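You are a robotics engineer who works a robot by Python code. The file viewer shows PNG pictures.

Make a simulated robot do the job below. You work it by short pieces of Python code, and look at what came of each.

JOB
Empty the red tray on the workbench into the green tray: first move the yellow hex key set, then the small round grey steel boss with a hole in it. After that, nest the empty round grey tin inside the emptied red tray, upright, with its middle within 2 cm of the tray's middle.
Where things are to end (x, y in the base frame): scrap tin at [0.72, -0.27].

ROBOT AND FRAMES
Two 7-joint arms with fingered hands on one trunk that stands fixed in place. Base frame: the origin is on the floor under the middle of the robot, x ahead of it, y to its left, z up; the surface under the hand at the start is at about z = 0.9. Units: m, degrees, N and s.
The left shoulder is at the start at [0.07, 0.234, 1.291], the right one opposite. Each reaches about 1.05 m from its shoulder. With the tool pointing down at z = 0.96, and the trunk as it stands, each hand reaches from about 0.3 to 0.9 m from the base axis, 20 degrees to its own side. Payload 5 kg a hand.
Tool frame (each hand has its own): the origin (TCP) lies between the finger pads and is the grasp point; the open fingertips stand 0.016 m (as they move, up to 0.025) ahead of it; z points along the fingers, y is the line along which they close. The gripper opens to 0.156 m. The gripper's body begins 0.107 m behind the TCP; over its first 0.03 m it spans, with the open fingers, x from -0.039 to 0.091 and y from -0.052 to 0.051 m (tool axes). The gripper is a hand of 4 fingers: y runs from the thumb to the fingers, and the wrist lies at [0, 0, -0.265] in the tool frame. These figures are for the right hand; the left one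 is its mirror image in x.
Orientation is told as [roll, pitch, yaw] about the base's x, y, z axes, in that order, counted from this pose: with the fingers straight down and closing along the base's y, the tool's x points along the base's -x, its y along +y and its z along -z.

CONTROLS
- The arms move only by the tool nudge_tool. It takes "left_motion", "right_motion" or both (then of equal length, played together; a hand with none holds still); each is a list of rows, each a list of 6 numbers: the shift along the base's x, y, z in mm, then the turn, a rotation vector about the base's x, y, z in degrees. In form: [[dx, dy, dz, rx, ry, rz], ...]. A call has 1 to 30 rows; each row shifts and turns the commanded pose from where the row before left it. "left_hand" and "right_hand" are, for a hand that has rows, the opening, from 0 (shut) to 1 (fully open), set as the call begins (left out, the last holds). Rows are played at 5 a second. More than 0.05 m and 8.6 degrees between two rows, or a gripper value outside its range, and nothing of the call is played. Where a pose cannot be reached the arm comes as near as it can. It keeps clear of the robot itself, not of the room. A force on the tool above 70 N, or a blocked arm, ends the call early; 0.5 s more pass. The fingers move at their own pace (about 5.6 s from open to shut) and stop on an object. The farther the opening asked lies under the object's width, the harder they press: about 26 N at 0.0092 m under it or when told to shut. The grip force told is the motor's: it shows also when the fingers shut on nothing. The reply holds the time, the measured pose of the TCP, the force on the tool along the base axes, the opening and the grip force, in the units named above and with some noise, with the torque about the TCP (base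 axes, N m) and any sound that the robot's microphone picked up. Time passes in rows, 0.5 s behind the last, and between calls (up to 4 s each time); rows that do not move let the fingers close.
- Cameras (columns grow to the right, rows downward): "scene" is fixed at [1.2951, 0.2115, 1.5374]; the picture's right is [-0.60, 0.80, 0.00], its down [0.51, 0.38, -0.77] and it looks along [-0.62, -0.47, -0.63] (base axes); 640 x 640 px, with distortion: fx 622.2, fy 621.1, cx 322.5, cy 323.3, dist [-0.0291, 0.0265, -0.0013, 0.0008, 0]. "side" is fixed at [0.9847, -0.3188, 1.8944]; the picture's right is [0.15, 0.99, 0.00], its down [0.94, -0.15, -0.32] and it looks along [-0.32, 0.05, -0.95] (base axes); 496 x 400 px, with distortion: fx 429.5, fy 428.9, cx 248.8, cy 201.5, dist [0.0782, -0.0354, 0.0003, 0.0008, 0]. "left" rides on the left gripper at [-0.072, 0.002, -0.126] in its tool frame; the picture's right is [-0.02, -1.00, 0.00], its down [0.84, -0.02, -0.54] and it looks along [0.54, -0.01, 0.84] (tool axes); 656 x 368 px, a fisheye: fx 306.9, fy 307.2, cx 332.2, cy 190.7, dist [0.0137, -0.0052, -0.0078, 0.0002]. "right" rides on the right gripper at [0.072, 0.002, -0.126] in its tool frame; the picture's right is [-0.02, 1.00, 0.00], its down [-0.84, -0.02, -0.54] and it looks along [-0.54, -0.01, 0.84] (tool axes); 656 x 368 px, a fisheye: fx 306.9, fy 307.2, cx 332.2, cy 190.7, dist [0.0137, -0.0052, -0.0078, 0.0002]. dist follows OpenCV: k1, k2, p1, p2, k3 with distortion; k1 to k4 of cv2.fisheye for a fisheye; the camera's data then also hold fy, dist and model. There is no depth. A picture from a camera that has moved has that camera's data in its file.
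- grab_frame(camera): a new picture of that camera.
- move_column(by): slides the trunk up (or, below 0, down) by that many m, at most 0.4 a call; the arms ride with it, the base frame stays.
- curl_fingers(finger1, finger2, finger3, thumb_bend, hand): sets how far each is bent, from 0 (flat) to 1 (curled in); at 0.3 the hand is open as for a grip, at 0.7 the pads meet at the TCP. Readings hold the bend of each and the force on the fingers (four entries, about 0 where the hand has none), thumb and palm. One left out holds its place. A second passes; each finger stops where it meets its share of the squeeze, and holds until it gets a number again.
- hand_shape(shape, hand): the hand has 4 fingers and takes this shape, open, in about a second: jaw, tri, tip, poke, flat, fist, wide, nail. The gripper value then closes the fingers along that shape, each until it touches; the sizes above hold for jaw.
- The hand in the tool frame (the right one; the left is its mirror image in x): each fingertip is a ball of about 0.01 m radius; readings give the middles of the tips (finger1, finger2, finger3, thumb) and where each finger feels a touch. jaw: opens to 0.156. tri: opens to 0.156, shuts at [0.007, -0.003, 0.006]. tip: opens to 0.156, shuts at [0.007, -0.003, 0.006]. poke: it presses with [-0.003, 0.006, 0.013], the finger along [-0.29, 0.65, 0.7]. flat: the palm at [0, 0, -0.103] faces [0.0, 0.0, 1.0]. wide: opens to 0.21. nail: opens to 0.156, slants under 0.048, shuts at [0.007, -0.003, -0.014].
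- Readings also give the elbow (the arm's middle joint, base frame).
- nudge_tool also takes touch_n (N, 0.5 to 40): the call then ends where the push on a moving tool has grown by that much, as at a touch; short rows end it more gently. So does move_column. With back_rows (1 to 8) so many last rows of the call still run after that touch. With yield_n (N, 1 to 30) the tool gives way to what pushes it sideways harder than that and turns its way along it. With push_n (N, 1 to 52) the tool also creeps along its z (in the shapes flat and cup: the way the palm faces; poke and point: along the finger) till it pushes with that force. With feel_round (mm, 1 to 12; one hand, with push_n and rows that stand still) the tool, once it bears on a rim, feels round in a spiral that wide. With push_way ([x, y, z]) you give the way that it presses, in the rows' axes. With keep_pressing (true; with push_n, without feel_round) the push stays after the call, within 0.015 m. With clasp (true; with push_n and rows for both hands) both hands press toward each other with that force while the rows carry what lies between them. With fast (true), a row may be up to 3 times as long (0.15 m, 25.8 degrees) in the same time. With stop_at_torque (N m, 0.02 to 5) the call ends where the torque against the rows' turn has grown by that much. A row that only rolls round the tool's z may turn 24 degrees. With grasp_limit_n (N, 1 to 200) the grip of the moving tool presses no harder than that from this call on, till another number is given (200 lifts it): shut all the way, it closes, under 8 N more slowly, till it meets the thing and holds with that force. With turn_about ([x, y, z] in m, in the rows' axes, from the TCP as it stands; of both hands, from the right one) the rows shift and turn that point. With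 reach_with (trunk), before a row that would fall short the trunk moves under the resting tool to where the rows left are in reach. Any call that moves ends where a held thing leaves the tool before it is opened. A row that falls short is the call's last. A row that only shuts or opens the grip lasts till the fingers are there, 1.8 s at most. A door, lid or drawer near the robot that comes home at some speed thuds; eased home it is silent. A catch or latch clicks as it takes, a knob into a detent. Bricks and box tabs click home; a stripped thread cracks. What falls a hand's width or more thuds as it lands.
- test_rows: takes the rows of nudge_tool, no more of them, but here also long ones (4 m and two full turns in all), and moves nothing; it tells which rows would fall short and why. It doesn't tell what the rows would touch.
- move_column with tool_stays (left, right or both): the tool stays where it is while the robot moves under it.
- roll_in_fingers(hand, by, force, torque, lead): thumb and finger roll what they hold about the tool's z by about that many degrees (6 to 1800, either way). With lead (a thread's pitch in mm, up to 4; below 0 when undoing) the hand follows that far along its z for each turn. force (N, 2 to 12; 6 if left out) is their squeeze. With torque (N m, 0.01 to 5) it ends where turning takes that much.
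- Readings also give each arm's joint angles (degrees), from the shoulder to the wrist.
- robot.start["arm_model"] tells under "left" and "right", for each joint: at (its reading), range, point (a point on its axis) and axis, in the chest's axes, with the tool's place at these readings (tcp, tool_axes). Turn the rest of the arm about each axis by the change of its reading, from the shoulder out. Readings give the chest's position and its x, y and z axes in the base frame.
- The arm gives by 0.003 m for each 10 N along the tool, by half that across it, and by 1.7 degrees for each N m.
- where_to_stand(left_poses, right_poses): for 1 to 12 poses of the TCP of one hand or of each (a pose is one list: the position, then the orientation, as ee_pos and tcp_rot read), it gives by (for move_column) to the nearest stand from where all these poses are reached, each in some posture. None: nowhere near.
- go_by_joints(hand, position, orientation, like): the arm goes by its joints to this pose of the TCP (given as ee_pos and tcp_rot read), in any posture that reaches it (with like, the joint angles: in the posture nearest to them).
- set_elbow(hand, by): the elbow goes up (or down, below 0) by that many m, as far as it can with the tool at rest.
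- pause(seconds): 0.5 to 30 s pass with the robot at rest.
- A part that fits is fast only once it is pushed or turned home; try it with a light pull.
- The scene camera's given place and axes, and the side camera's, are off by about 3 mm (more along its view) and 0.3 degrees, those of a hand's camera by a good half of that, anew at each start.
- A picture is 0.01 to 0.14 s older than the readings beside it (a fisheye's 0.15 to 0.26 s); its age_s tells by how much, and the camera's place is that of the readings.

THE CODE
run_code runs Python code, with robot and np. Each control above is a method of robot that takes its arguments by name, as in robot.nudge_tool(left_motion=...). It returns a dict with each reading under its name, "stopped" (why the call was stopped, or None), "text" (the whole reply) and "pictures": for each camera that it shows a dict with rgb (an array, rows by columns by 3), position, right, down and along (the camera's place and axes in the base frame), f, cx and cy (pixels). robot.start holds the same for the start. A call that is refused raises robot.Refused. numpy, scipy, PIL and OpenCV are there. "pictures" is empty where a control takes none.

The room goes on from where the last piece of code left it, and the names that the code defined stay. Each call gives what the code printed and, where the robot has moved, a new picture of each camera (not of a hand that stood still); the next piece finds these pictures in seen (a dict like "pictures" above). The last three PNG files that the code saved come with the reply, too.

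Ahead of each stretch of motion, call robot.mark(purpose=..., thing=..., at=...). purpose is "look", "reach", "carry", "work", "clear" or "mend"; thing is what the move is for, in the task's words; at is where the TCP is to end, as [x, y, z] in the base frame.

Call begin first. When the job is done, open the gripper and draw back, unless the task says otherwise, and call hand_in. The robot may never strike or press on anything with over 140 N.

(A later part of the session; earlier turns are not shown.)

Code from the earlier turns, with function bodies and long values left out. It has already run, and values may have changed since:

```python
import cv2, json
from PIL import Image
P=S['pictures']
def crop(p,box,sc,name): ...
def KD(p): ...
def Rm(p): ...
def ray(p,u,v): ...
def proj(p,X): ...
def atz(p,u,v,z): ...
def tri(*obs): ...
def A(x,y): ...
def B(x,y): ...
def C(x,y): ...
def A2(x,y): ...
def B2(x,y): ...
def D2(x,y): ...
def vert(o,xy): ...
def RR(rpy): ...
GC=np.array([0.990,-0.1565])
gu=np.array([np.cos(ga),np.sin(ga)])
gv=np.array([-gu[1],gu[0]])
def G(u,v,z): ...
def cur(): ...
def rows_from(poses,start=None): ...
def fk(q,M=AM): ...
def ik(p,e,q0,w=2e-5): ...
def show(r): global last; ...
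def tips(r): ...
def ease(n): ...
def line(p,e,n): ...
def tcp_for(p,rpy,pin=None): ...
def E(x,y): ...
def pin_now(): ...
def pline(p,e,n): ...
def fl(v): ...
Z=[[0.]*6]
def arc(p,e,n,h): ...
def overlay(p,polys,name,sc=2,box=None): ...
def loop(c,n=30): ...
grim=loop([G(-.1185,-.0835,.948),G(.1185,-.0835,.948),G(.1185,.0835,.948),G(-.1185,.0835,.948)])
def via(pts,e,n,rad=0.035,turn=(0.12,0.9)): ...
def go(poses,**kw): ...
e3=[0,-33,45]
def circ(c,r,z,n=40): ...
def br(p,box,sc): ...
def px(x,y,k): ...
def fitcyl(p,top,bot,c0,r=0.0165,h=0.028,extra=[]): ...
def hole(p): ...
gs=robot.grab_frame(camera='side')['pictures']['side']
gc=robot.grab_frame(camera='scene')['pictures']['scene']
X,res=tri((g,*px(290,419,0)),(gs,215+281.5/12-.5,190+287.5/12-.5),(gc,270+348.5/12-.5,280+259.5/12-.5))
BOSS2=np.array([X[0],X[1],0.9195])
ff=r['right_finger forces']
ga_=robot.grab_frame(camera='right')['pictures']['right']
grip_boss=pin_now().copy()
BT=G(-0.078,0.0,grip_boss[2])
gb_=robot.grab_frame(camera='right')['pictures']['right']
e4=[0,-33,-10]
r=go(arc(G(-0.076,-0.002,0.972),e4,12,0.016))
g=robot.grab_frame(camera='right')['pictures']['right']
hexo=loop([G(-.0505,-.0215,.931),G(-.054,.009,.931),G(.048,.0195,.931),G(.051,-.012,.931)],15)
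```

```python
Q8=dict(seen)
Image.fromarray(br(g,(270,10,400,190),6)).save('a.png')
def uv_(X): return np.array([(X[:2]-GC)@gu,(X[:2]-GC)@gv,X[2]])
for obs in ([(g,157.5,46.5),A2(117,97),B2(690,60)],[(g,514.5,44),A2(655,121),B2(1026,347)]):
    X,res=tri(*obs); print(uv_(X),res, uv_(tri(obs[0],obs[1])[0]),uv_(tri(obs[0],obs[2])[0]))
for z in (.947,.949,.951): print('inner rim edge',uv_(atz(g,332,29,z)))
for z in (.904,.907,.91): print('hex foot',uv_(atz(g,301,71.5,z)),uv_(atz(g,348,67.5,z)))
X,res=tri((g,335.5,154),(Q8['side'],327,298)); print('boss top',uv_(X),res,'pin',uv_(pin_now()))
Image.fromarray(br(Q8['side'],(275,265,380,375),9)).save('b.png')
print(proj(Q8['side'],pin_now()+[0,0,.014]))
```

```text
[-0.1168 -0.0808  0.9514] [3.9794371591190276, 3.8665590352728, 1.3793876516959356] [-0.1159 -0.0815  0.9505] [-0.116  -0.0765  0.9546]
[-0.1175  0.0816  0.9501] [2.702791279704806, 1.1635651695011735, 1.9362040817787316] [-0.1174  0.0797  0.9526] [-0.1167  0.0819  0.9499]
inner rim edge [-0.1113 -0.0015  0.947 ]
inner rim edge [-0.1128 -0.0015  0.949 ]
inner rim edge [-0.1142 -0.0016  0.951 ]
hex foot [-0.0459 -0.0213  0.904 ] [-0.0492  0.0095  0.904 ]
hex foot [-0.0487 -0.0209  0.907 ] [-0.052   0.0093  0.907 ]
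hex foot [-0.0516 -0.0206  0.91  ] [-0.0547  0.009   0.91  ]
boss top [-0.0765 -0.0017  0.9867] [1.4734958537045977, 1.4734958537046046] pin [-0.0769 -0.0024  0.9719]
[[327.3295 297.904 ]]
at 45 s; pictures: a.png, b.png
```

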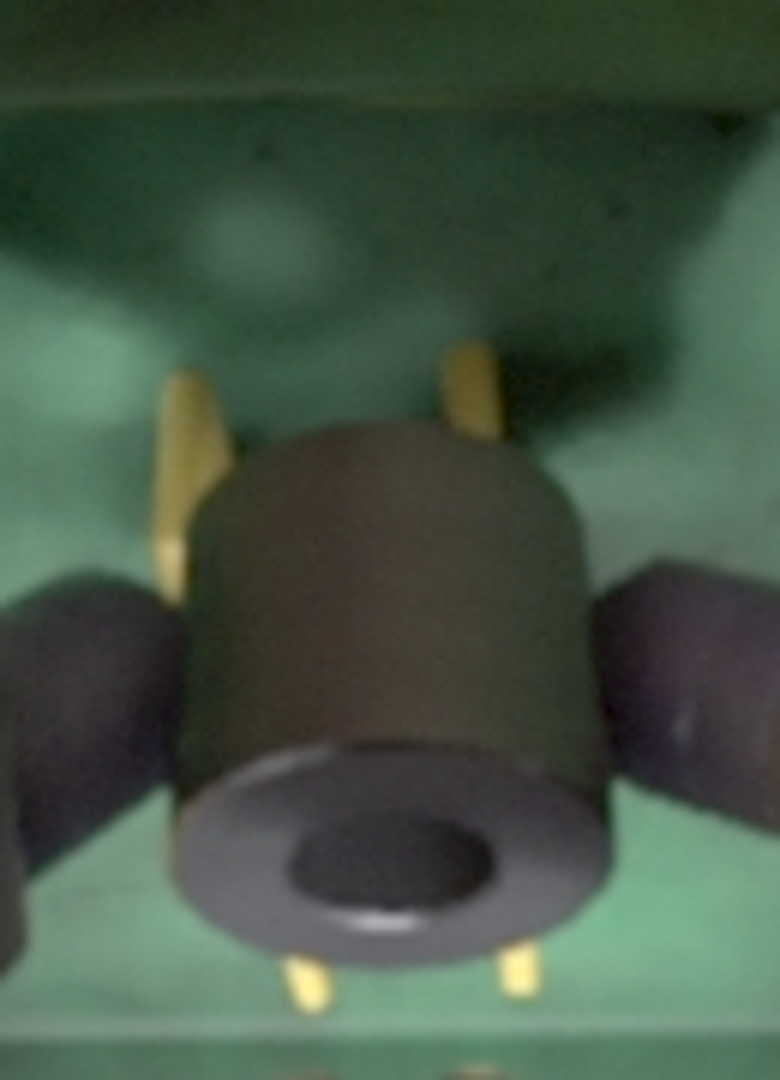

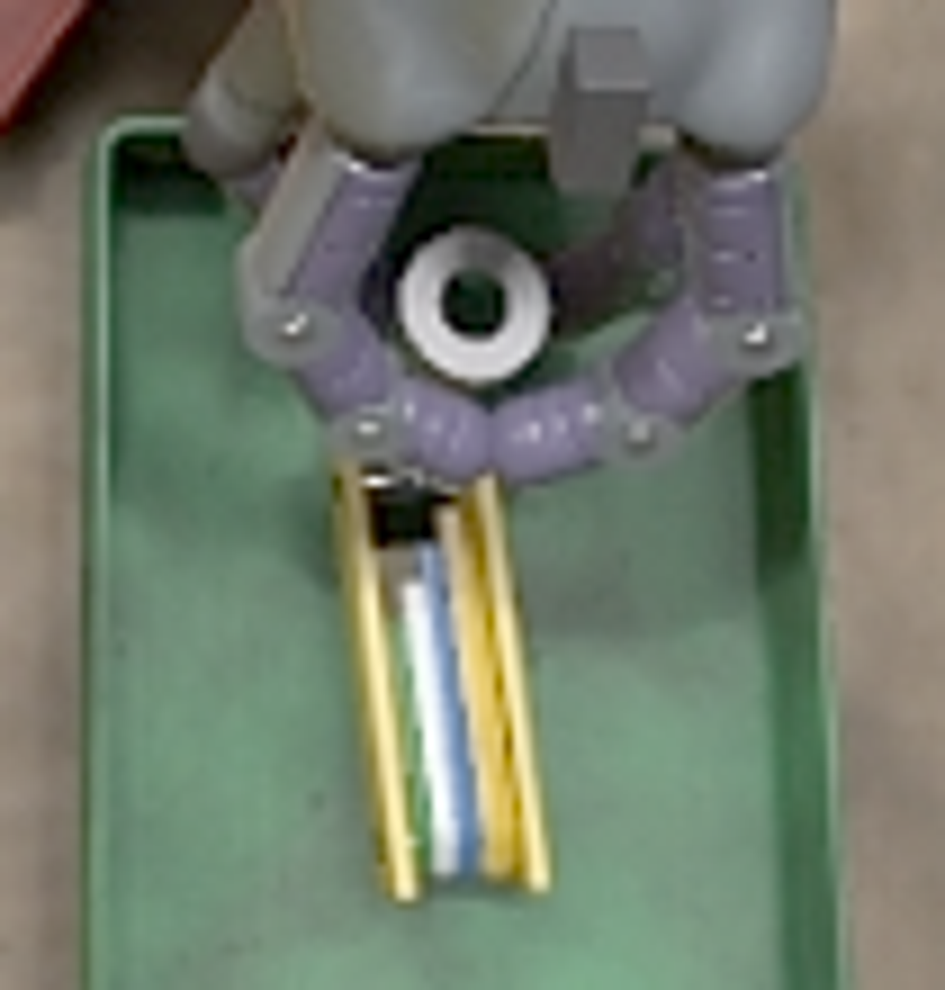

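```python
BT=G(-0.0742,-0.0015,0.9165)
robot.mark(purpose='carry',thing='small round grey steel boss',at=fl(tcp_for(BT+[0,0,.002],e4)))
r=go(via([G(-0.0742,-0.0015,0.95),BT],e4,10,rad=.01),touch_n=3); print(uv_(pin_now()),grip_boss,r['right_touch'])
```

```text
max step 7.6 0.1
stopped: stopped in row 10 (right hand): the force on the tool changed by as much as was asked; the commanded pose now lies on the row's line, as far along as the tool got t 48.4
  ee_pos [0.9326, -0.1464, 0.936]
  tcp_rot [0.4, -32.7, -10.0]
  wrist_force [-0.6, 0.4, -0.6]
  torque [-0.05, 0.01, 0.01]
  opening 0.0236
  gripper_force 14.0
  finger forces [14.1, 0.0, 0.1, 0.0, 13.8, 0.0]
  fingertips [[0.0226, 0.0246, 0.0062], [-0.0215, 0.0083, 0.0009], [-0.0222, -0.0075, 0.001], [0.0222, -0.0216, 0.0061]]
  joint angles [77.7, 17.5, -68.3, 41.7, -128.8, 64.9, 124.9]
  chest [-0.0, -0.0009, 1.2324]
  tips base [[0.9214, -0.1194, 0.9187], [0.9523, -0.1414, 0.9469], [0.9503, -0.1571, 0.9471], [0.9138, -0.165, 0.9187]]
  > right joints allow a turn about the tool's z of: [50.0, -300.0]
  > stopped in row 10 (right hand): the force on the tool changed by as much as was asked; the commanded pose now lies on the row's line, as far along as the tool got
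pin [ 0.9176 -0.1437  0.9191]
[-0.0735 -0.0015  0.9191] [ 0.6898 -0.2975  0.9189] [[0.0227, 0.0165, 0.006], None, None, [0.0224, -0.0151, 0.0063]]
at 48 s; pictures: scene, right, side
```

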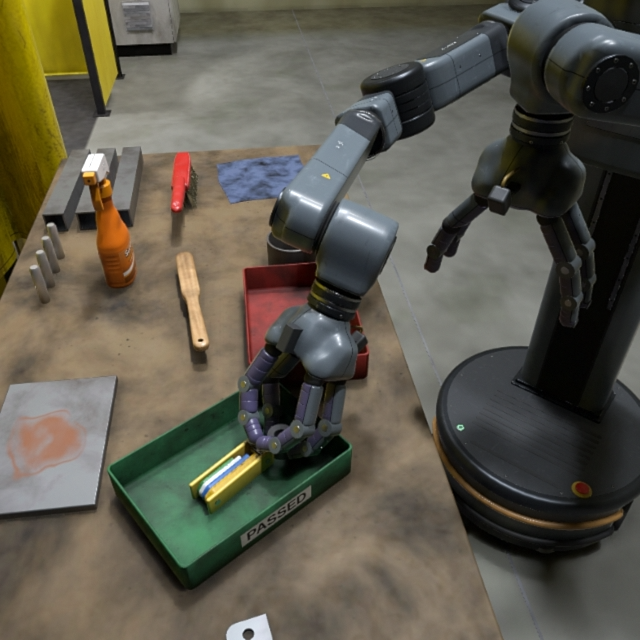

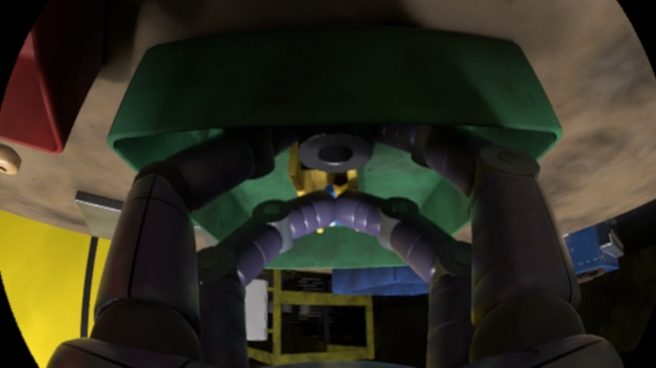

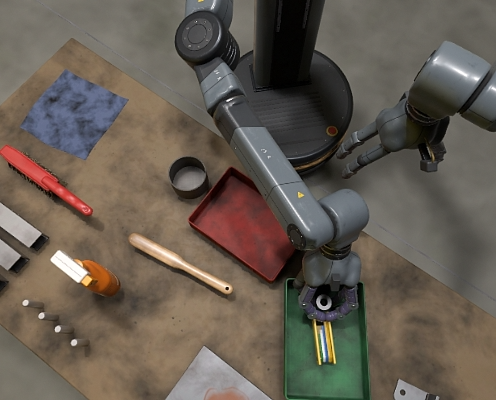

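```python
TIN=np.array([0.581,-0.4012,0.939]); e5=[0,0,45]
robot.mark(purpose='clear',thing='small round grey steel boss',at=fl(cur()[0]))
r=robot.nudge_tool(right_motion=Z*4,right_hand=0.042/0.156); show(r)
assert r['stopped'] is None and r['right_opening']>0.038 and max(r['right_finger forces'])<1
robot.mark(purpose='reach',thing='empty round grey tin',at=fl(TIN+[0,0,.006]))
p=pin_now(); off=RR(e5)@[0.022,0,0]
r=go(via([p+[0.003,0,.095],TIN+off+[0.004,0.003,.075],TIN+off+[0,0,.05]],e5,20,turn=(0.16,0.92)),right_hand=0.108/0.156)
```

```text
stopped: None t 50.1
  ee_pos [0.9327, -0.1464, 0.9358]
  tcp_rot [0.5, -32.7, -10.0]
  wrist_force [-0.2, 0.8, -0.5]
  torque [0.02, 0.0, -0.03]
  opening 0.0412
  gripper_force 0.0
  finger forces [0.0, 0.0, 0.1, 0.0, 0.0, 0.0]
  fingertips [[0.0221, 0.0292, 0.0074], [-0.0219, 0.0303, 0.0056], [-0.0221, -0.0322, 0.0067], [0.022, -0.0306, 0.0063]]
  joint angles [77.7, 17.4, -68.3, 41.6, -128.8, 64.9, 124.9]
  chest [-0.0002, -0.0008, 1.2325]
  tips base [[0.9233, -0.115, 0.9178], [0.959, -0.1202, 0.9431], [0.9491, -0.1819, 0.9419], [0.9127, -0.1739, 0.9184]]
  > right joints allow a turn about the tool's z of: [50.0, -300.0]
max step 36.2 5.8
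stopped: None t 54.5
  ee_pos [0.5806, -0.3998, 0.9949]
  tcp_rot [-0.2, -0.3, 44.8]
  wrist_force [0.1, -0.8, 0.0]
  torque [-0.01, 0.02, 0.0]
  opening 0.1047
  gripper_force 0.0
  finger forces [0.0, 0.1, 0.0, 0.0, 0.0, 0.0]
  fingertips [[0.0219, 0.0642, 0.0055], [-0.022, 0.0638, 0.0063], [-0.0222, -0.0631, 0.0066], [0.0224, -0.0634, 0.0047]]
  joint angles [68.9, 74.0, -61.7, 93.8, -95.3, 97.9, 63.2]
  chest [-0.0, -0.0012, 1.2325]
  tips base [[0.5199, -0.3697, 0.9891], [0.5513, -0.339, 0.9885], [0.6409, -0.4289, 0.9886], [0.6094, -0.4606, 0.9903]]
  > right joints allow a turn about the tool's z of: [110.0, -230.0]
pin [ 0.565  -0.4153  0.9888]
at 55 s; pictures: scene, right, side
```

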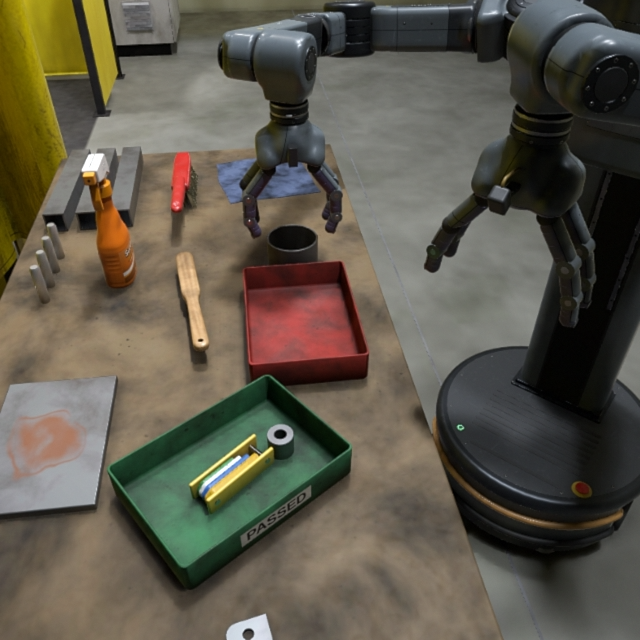

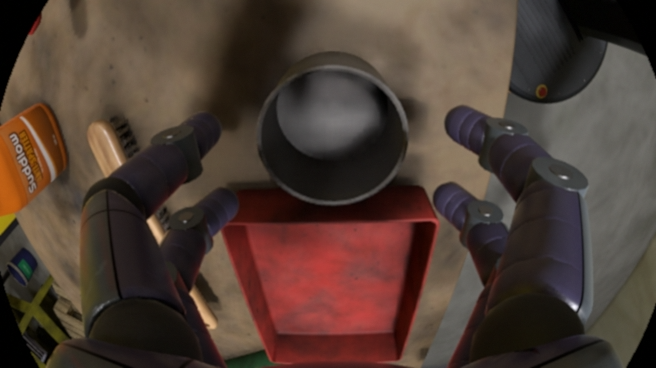

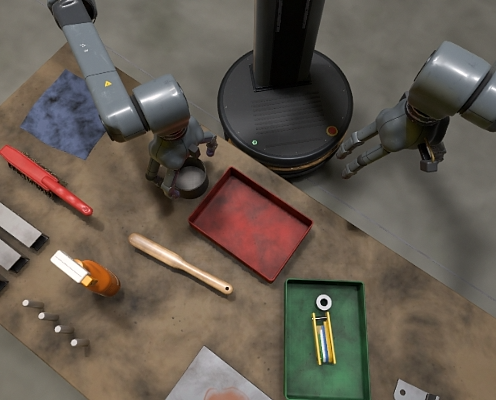

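```python
Q9=dict(seen)
RC=np.array([0.7158,-0.2722]); ru=np.array([1,1])/2**.5; rv=np.array([-1,1])/2**.5
def Rd(u,v,z): return np.r_[RC+u*ru+v*rv,z]
rrim=loop([Rd(-.1175,-.083,.949),Rd(.1175,-.083,.949),Rd(.1175,.083,.949),Rd(-.1175,.083,.949)])
overlay(Q9['right'],[circ(TIN,.044,.959,60),rrim],'a.png',3,(180,30,490,368))
overlay(Q9['side'],[circ(TIN,.044,.959,60),rrim],'b.png',6,(150,140,330,300))
```

```text
at 55 s; pictures: a.png, b.png
```

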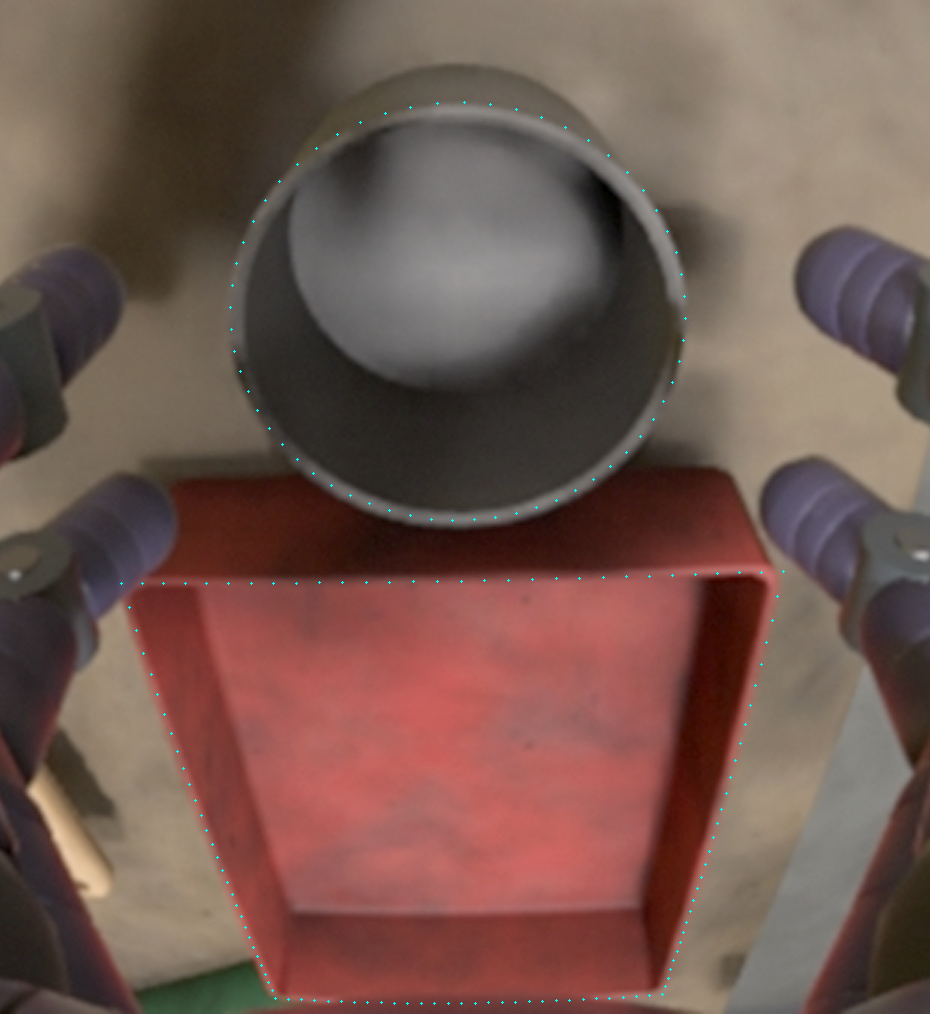

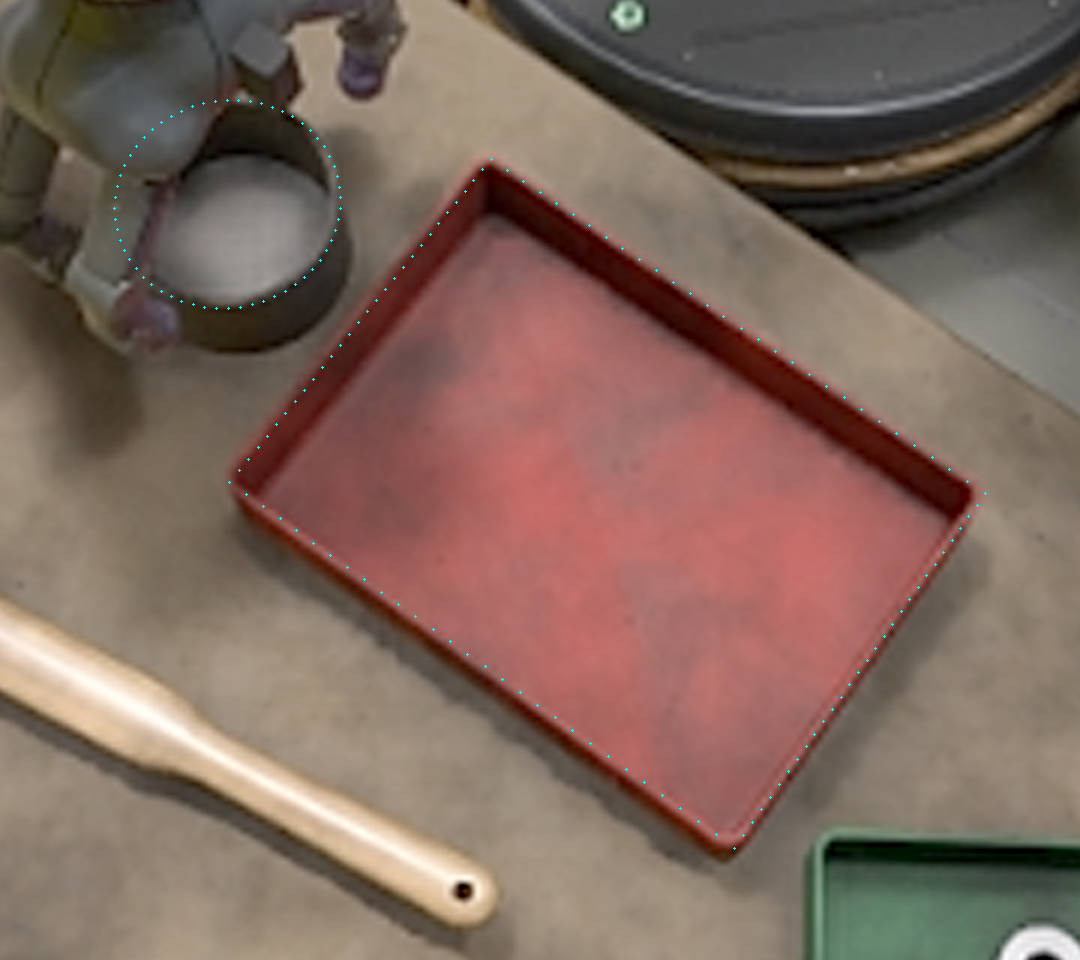

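```python
PIN=np.array([0,0,0.006]); TIN=np.array([0.5816,-0.4005,0.941])
robot.mark(purpose='reach',thing='empty round grey tin',at=fl(tcp_for(TIN,e5)))
r=go(pline(TIN,e5,5),right_hand=0.097/0.156)
assert r['stopped'] is None and max(r['right_finger forces'])<1
r=robot.nudge_tool(right_motion=Z*6,right_hand=0.064/0.156); show(r); print(r.get('right_touch'))
```

```text
max step 13.0 0.1
stopped: None t 55.8
  ee_pos [0.5824, -0.4014, 0.9469]
  tcp_rot [0.0, 0.2, 45.3]
  wrist_force [-0.5, -0.5, 1.2]
  torque [-0.01, -0.01, 0.06]
  opening 0.0955
  gripper_force 0.1
  finger forces [0.1, 0.0, 0.1, 0.1, 0.0, 0.0]
  fingertips [[0.0221, 0.0576, 0.006], [-0.0222, 0.058, 0.0056], [-0.0223, -0.0569, 0.0062], [0.0215, -0.0576, 0.0051]]
  joint angles [65.3, 73.8, -63.4, 93.2, -96.7, 93.3, 62.5]
  chest [-0.0, -0.0011, 1.2325]
  tips base [[0.5259, -0.3766, 0.941], [0.5568, -0.3448, 0.9412], [0.6385, -0.4256, 0.9406], [0.6082, -0.4572, 0.9419]]
  > right joints allow a turn about the tool's z of: [110.0, -230.0]
pin [ 0.5824 -0.4014  0.9409]
stopped: None t 58.0
  ee_pos [0.5824, -0.4017, 0.9467]
  tcp_rot [-0.1, 0.2, 45.3]
  wrist_force [0.6, -0.3, -0.1]
  torque [0.0, -0.05, -0.01]
  opening 0.0713
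  gripper_force 21.5
  finger forces [17.9, 19.5, 18.5, 0.1, 18.8, 0.1]
  fingertips [[0.0219, 0.0458, 0.0066], [-0.0219, 0.0457, 0.0061], [-0.0221, -0.0457, 0.0061], [0.0219, -0.0451, 0.006]]
  joint angles [65.3, 73.8, -63.4, 93.3, -96.7, 93.2, 62.5]
  chest [-0.0001, -0.0011, 1.2325]
  tips base [[0.5344, -0.3851, 0.9401], [0.5653, -0.354, 0.9404], [0.6304, -0.4182, 0.9406], [0.599, -0.449, 0.9409]]
  > right joints allow a turn about the tool's z of: [110.0, -230.0]
[[0.0187, 0.0397, 0.006], [-0.02, 0.0402, 0.0066], [-0.0194, -0.0405, 0.0059], [0.0194, -0.0384, 0.0059]]
at 58 s; pictures: scene, right, side
```

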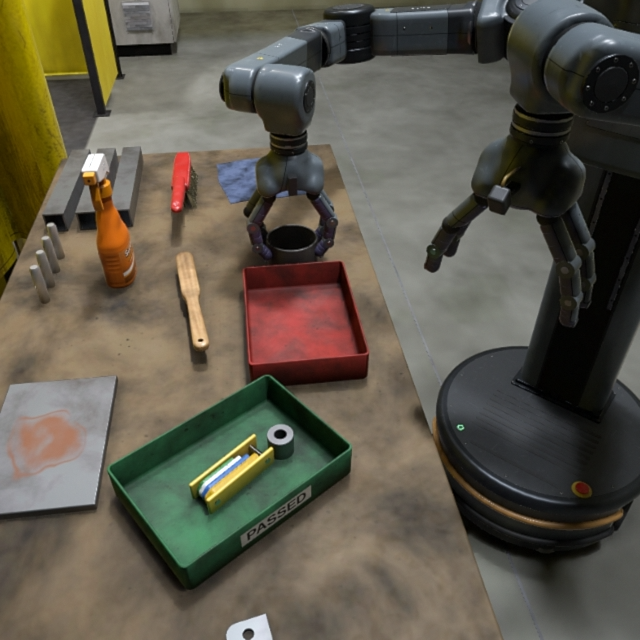

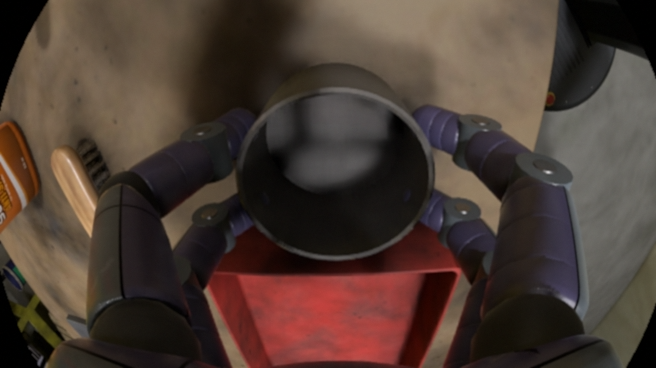

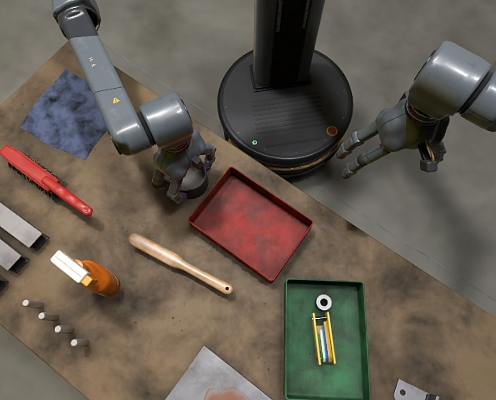

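```python
p=pin_now(); TT=np.array([0.7167,-0.2718,p[2]+0.004])
robot.mark(purpose='carry',thing='empty round grey tin',at=fl(tcp_for(TT,e5)))
r=go(via([p+[0,0,.08],TT+[0,0,.076],TT+[0,0,.015]],e5,17))
assert r['stopped'] is None
r=go(pline(TT+[0,0,-.004],e5,7),touch_n=3)
```

```text
max step 24.4 0.0
stopped: None t 62.0
  ee_pos [0.7172, -0.2717, 0.9654]
  tcp_rot [0.2, -0.1, 44.8]
  wrist_force [-0.1, 0.5, 0.4]
  torque [-0.03, 0.02, 0.01]
  opening 0.0713
  gripper_force 20.9
  finger forces [17.8, 18.9, 17.6, 0.0, 17.4, 0.0]
  fingertips [[0.0219, 0.0458, 0.0066], [-0.0219, 0.0457, 0.0061], [-0.0221, -0.0457, 0.0061], [0.0226, -0.0452, 0.0059]]
  joint angles [75.3, 44.1, -66.0, 68.5, -104.7, 98.5, 66.3]
  chest [-0.0, -0.0011, 1.2324]
  tips base [[0.6694, -0.2546, 0.9589], [0.7005, -0.2238, 0.9595], [0.7651, -0.2885, 0.9592], [0.733, -0.3197, 0.9593]]
  > right joints allow a turn about the tool's z of: [100.0, -240.0]
pin [ 0.7172 -0.2717  0.9594]
max step 3.7 0.1
stopped: stopped in row 7 (right hand): the force on the tool changed by as much as was asked; the commanded pose now lies on the row's line, as far along as the tool got t 64.0
  ee_pos [0.7156, -0.2711, 0.9502]
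  tcp_rot [0.0, 0.0, 44.8]
  wrist_force [-0.1, -0.3, 0.1]
  torque [-0.05, -0.02, 0.01]
  opening 0.0713
  gripper_force 20.3
  finger forces [17.8, 19.3, 18.6, 0.1, 18.4, 0.0]
  fingertips [[0.0219, 0.0458, 0.0066], [-0.0219, 0.0457, 0.0061], [-0.0221, -0.0457, 0.0061], [0.0212, -0.0452, 0.0064]]
  joint angles [74.2, 44.1, -66.3, 68.5, -105.1, 97.2, 66.4]
  chest [-0.0002, -0.0009, 1.2324]
  tips base [[0.6678, -0.254, 0.9436], [0.6989, -0.2232, 0.9441], [0.7635, -0.288, 0.9441], [0.7324, -0.3181, 0.9438]]
  > right joints allow a turn about the tool's z of: [110.0, -240.0]
  > stopped in row 7 (right hand): the force on the tool changed by as much as was asked; the commanded pose now lies on the row's line, as far along as the tool got
pin [ 0.7156 -0.2711  0.9442]
at 64 s; pictures: scene, right, side
```

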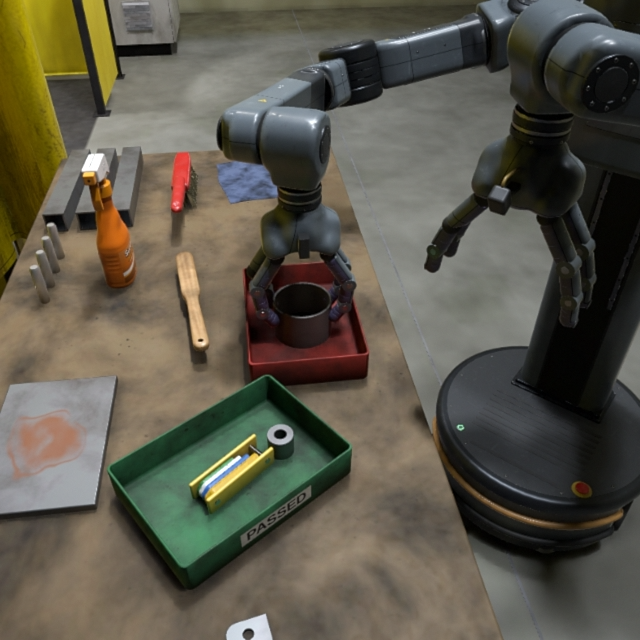

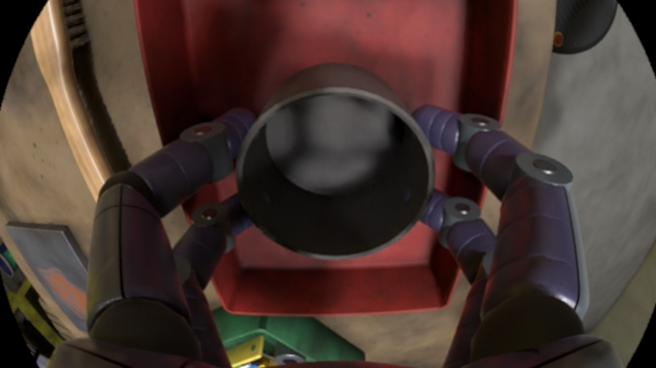

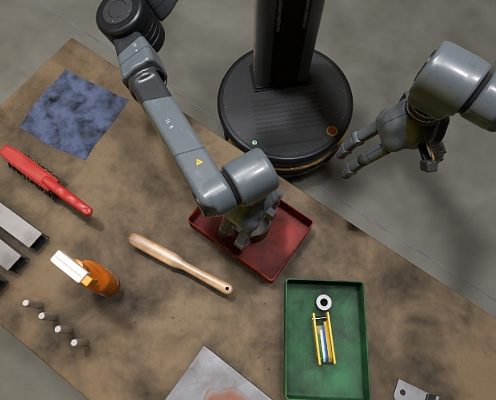

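```python
END=np.array([0.59,-0.42,1.11])
robot.mark(purpose='clear',thing='empty round grey tin',at=fl(tcp_for(END,e5)))
r=robot.nudge_tool(right_motion=Z*3,right_hand=0.088/0.156); show(r)
assert r['stopped'] is None and max(r['right_finger forces'])<1
p=pin_now()
r=go(via([p+[0,0,.11],END],e5,11,rad=.055),right_hand=1.0)
F={c:robot.grab_frame(camera=c)['pictures'][c] for c in ('scene','side')}
overlay(F['side'],[circ(RC,.044,.9625,60),rrim,grim],'a.png',5,(170,150,390,400))
overlay(F['scene'],[circ(RC,.044,.9625,60),rrim,grim],'b.png',3,(90,240,400,600))
Image.fromarray(np.hstack([np.abs(F['scene']['rgb'].astype(int)-P['scene']['rgb']).clip(0,85).astype(np.uint8)*3,cv2.resize(np.abs(F['side']['rgb'].astype(int)-P['side']['rgb']).clip(0,85).astype(np.uint8)*3,(794,640))])).save('c.png')
```

```text
stopped: None t 65.6
  ee_pos [0.715, -0.2722, 0.9509]
  tcp_rot [0.2, -0.1, 44.7]
  wrist_force [-0.5, -1.0, 0.0]
  torque [0.0, 0.05, 0.01]
  opening 0.0877
  gripper_force 0.1
  finger forces [0.0, 0.0, 0.1, 0.0, 0.1, 0.0]
  fingertips [[0.0213, 0.0539, 0.0059], [-0.0214, 0.0525, 0.0062], [-0.0222, -0.0537, 0.0059], [0.0216, -0.0543, 0.0068]]
  joint angles [74.2, 44.2, -66.2, 68.6, -105.0, 97.2, 66.4]
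  chest [-0.0001, -0.001, 1.2324]
  tips base [[0.6619, -0.2488, 0.9452], [0.6933, -0.2198, 0.9449], [0.7685, -0.2947, 0.9449], [0.7378, -0.326, 0.9439]]
  > right joints allow a turn about the tool's z of: [110.0, -240.0]
max step 36.9 0.1
stopped: None t 68.2
  ee_pos [0.59, -0.4205, 1.116]
  tcp_rot [0.0, -0.1, 45.1]
  wrist_force [-0.8, -0.9, -0.3]
  torque [0.01, 0.04, 0.0]
  opening 0.1561
  gripper_force 0.0
  finger forces [0.0, 0.0, 0.0, 0.0, 0.0, 0.1]
  fingertips [[0.0218, 0.0885, 0.0072], [-0.0222, 0.0886, 0.0072], [-0.0218, -0.0878, 0.007], [0.0218, -0.087, 0.0074]]
  joint angles [80.1, 69.5, -58.1, 86.2, -95.3, 112.3, 59.6]
  chest [-0.0003, -0.0012, 1.2324]
  tips base [[0.5119, -0.3735, 1.1088], [0.5429, -0.3422, 1.1088], [0.6676, -0.467, 1.109], [0.6362, -0.4973, 1.1086]]
  > right joints allow a turn about the tool's z of: [110.0, -230.0]
pin [ 0.59   -0.4205  1.11  ]
at 68 s; pictures: scene, right, side, a.png, b.png, c.png
```

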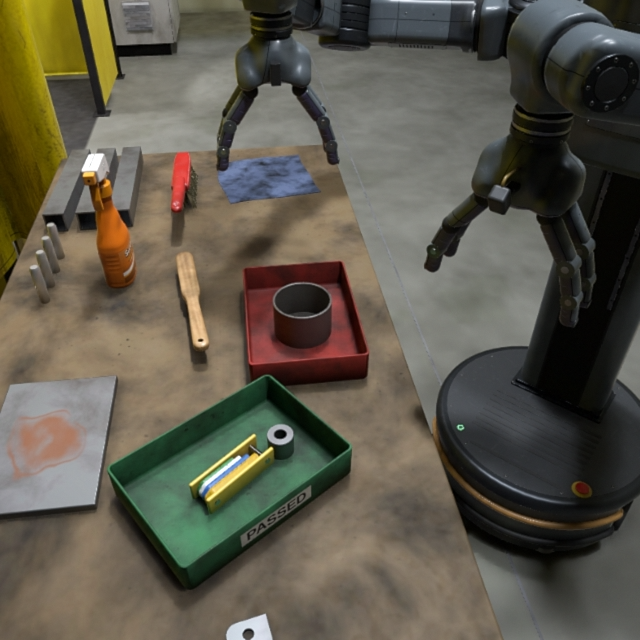

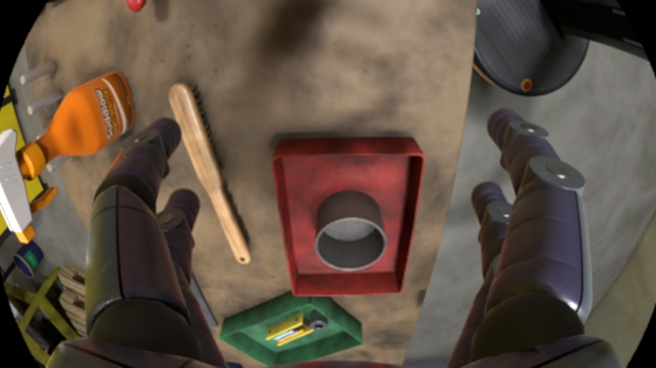

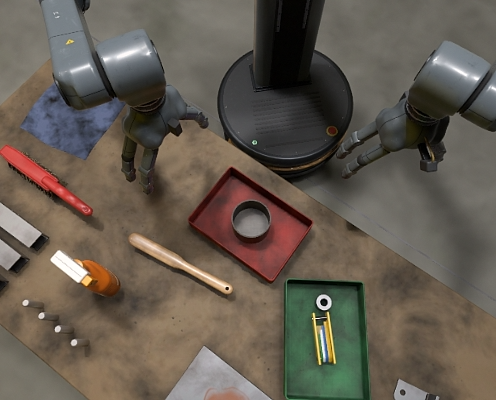

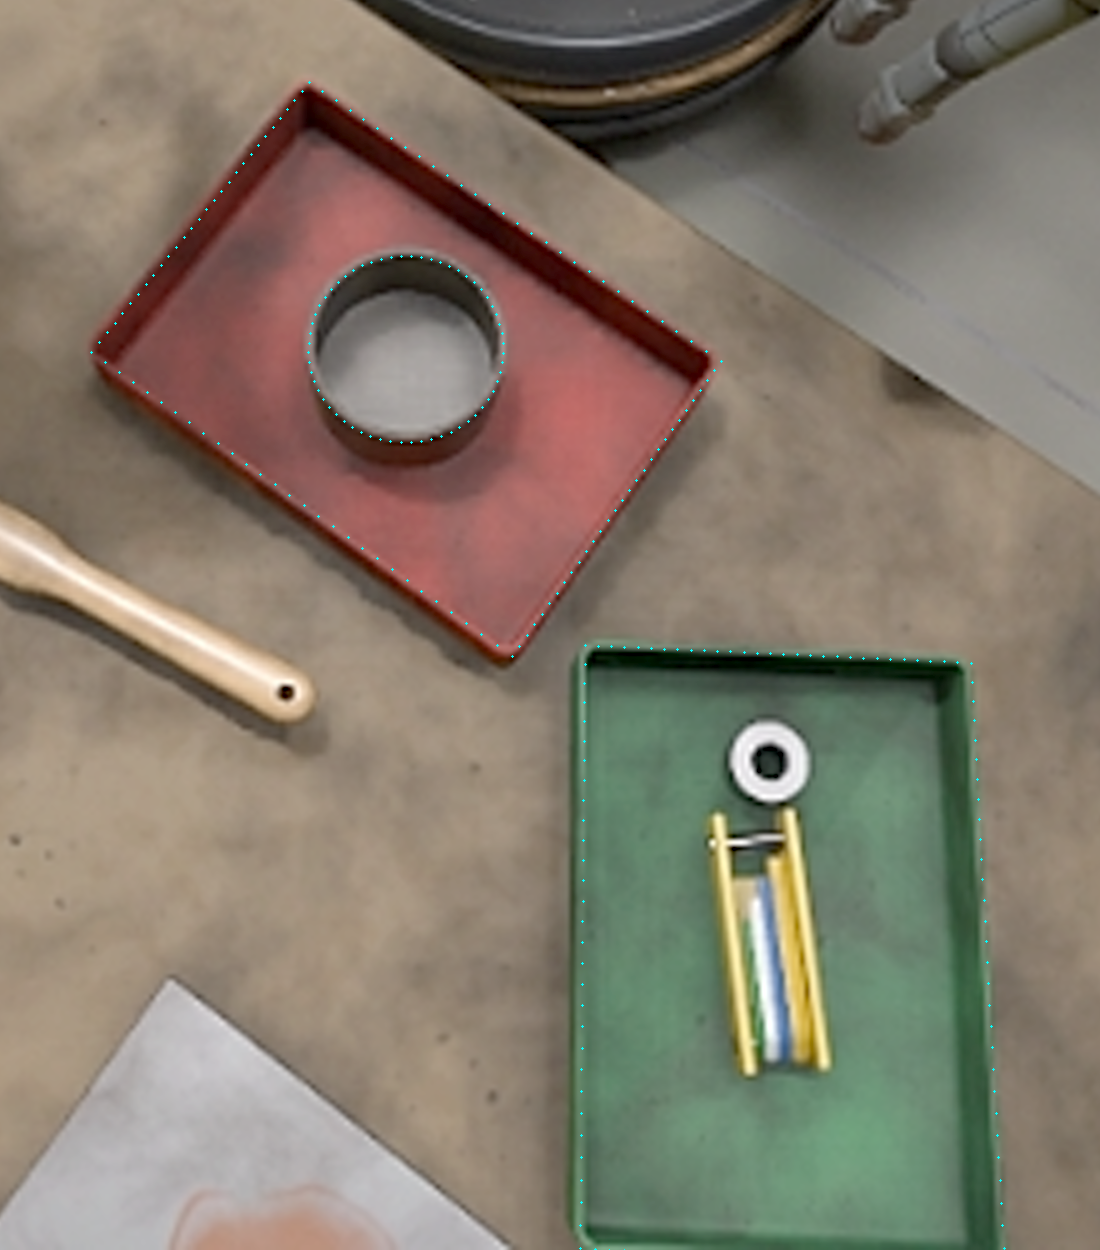

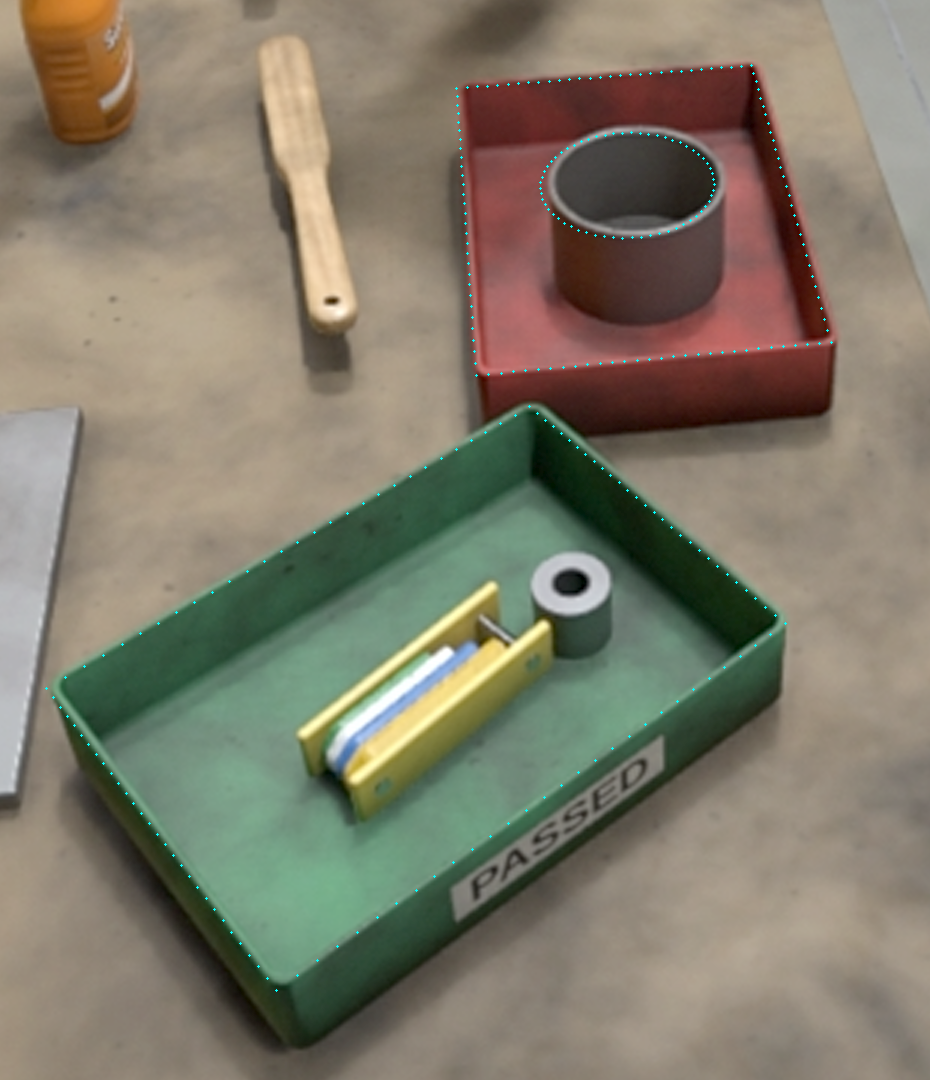

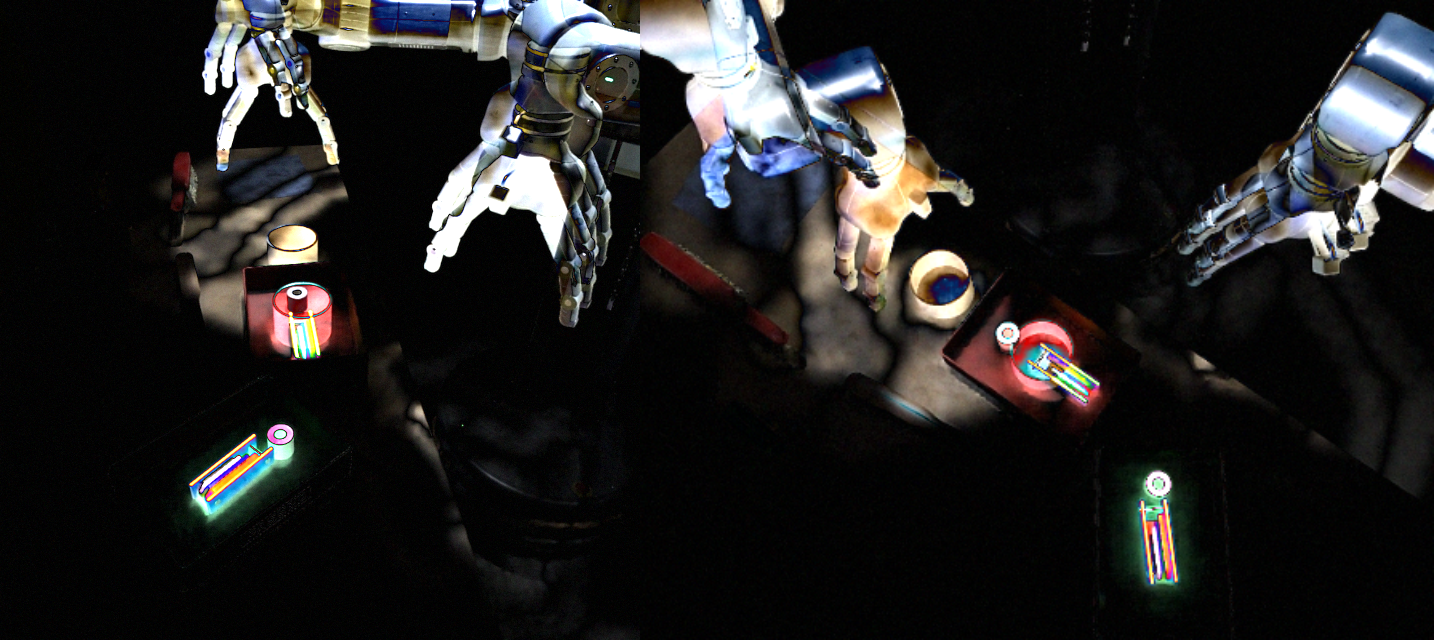

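Request:
hand_in()

```text
Handed in.
```

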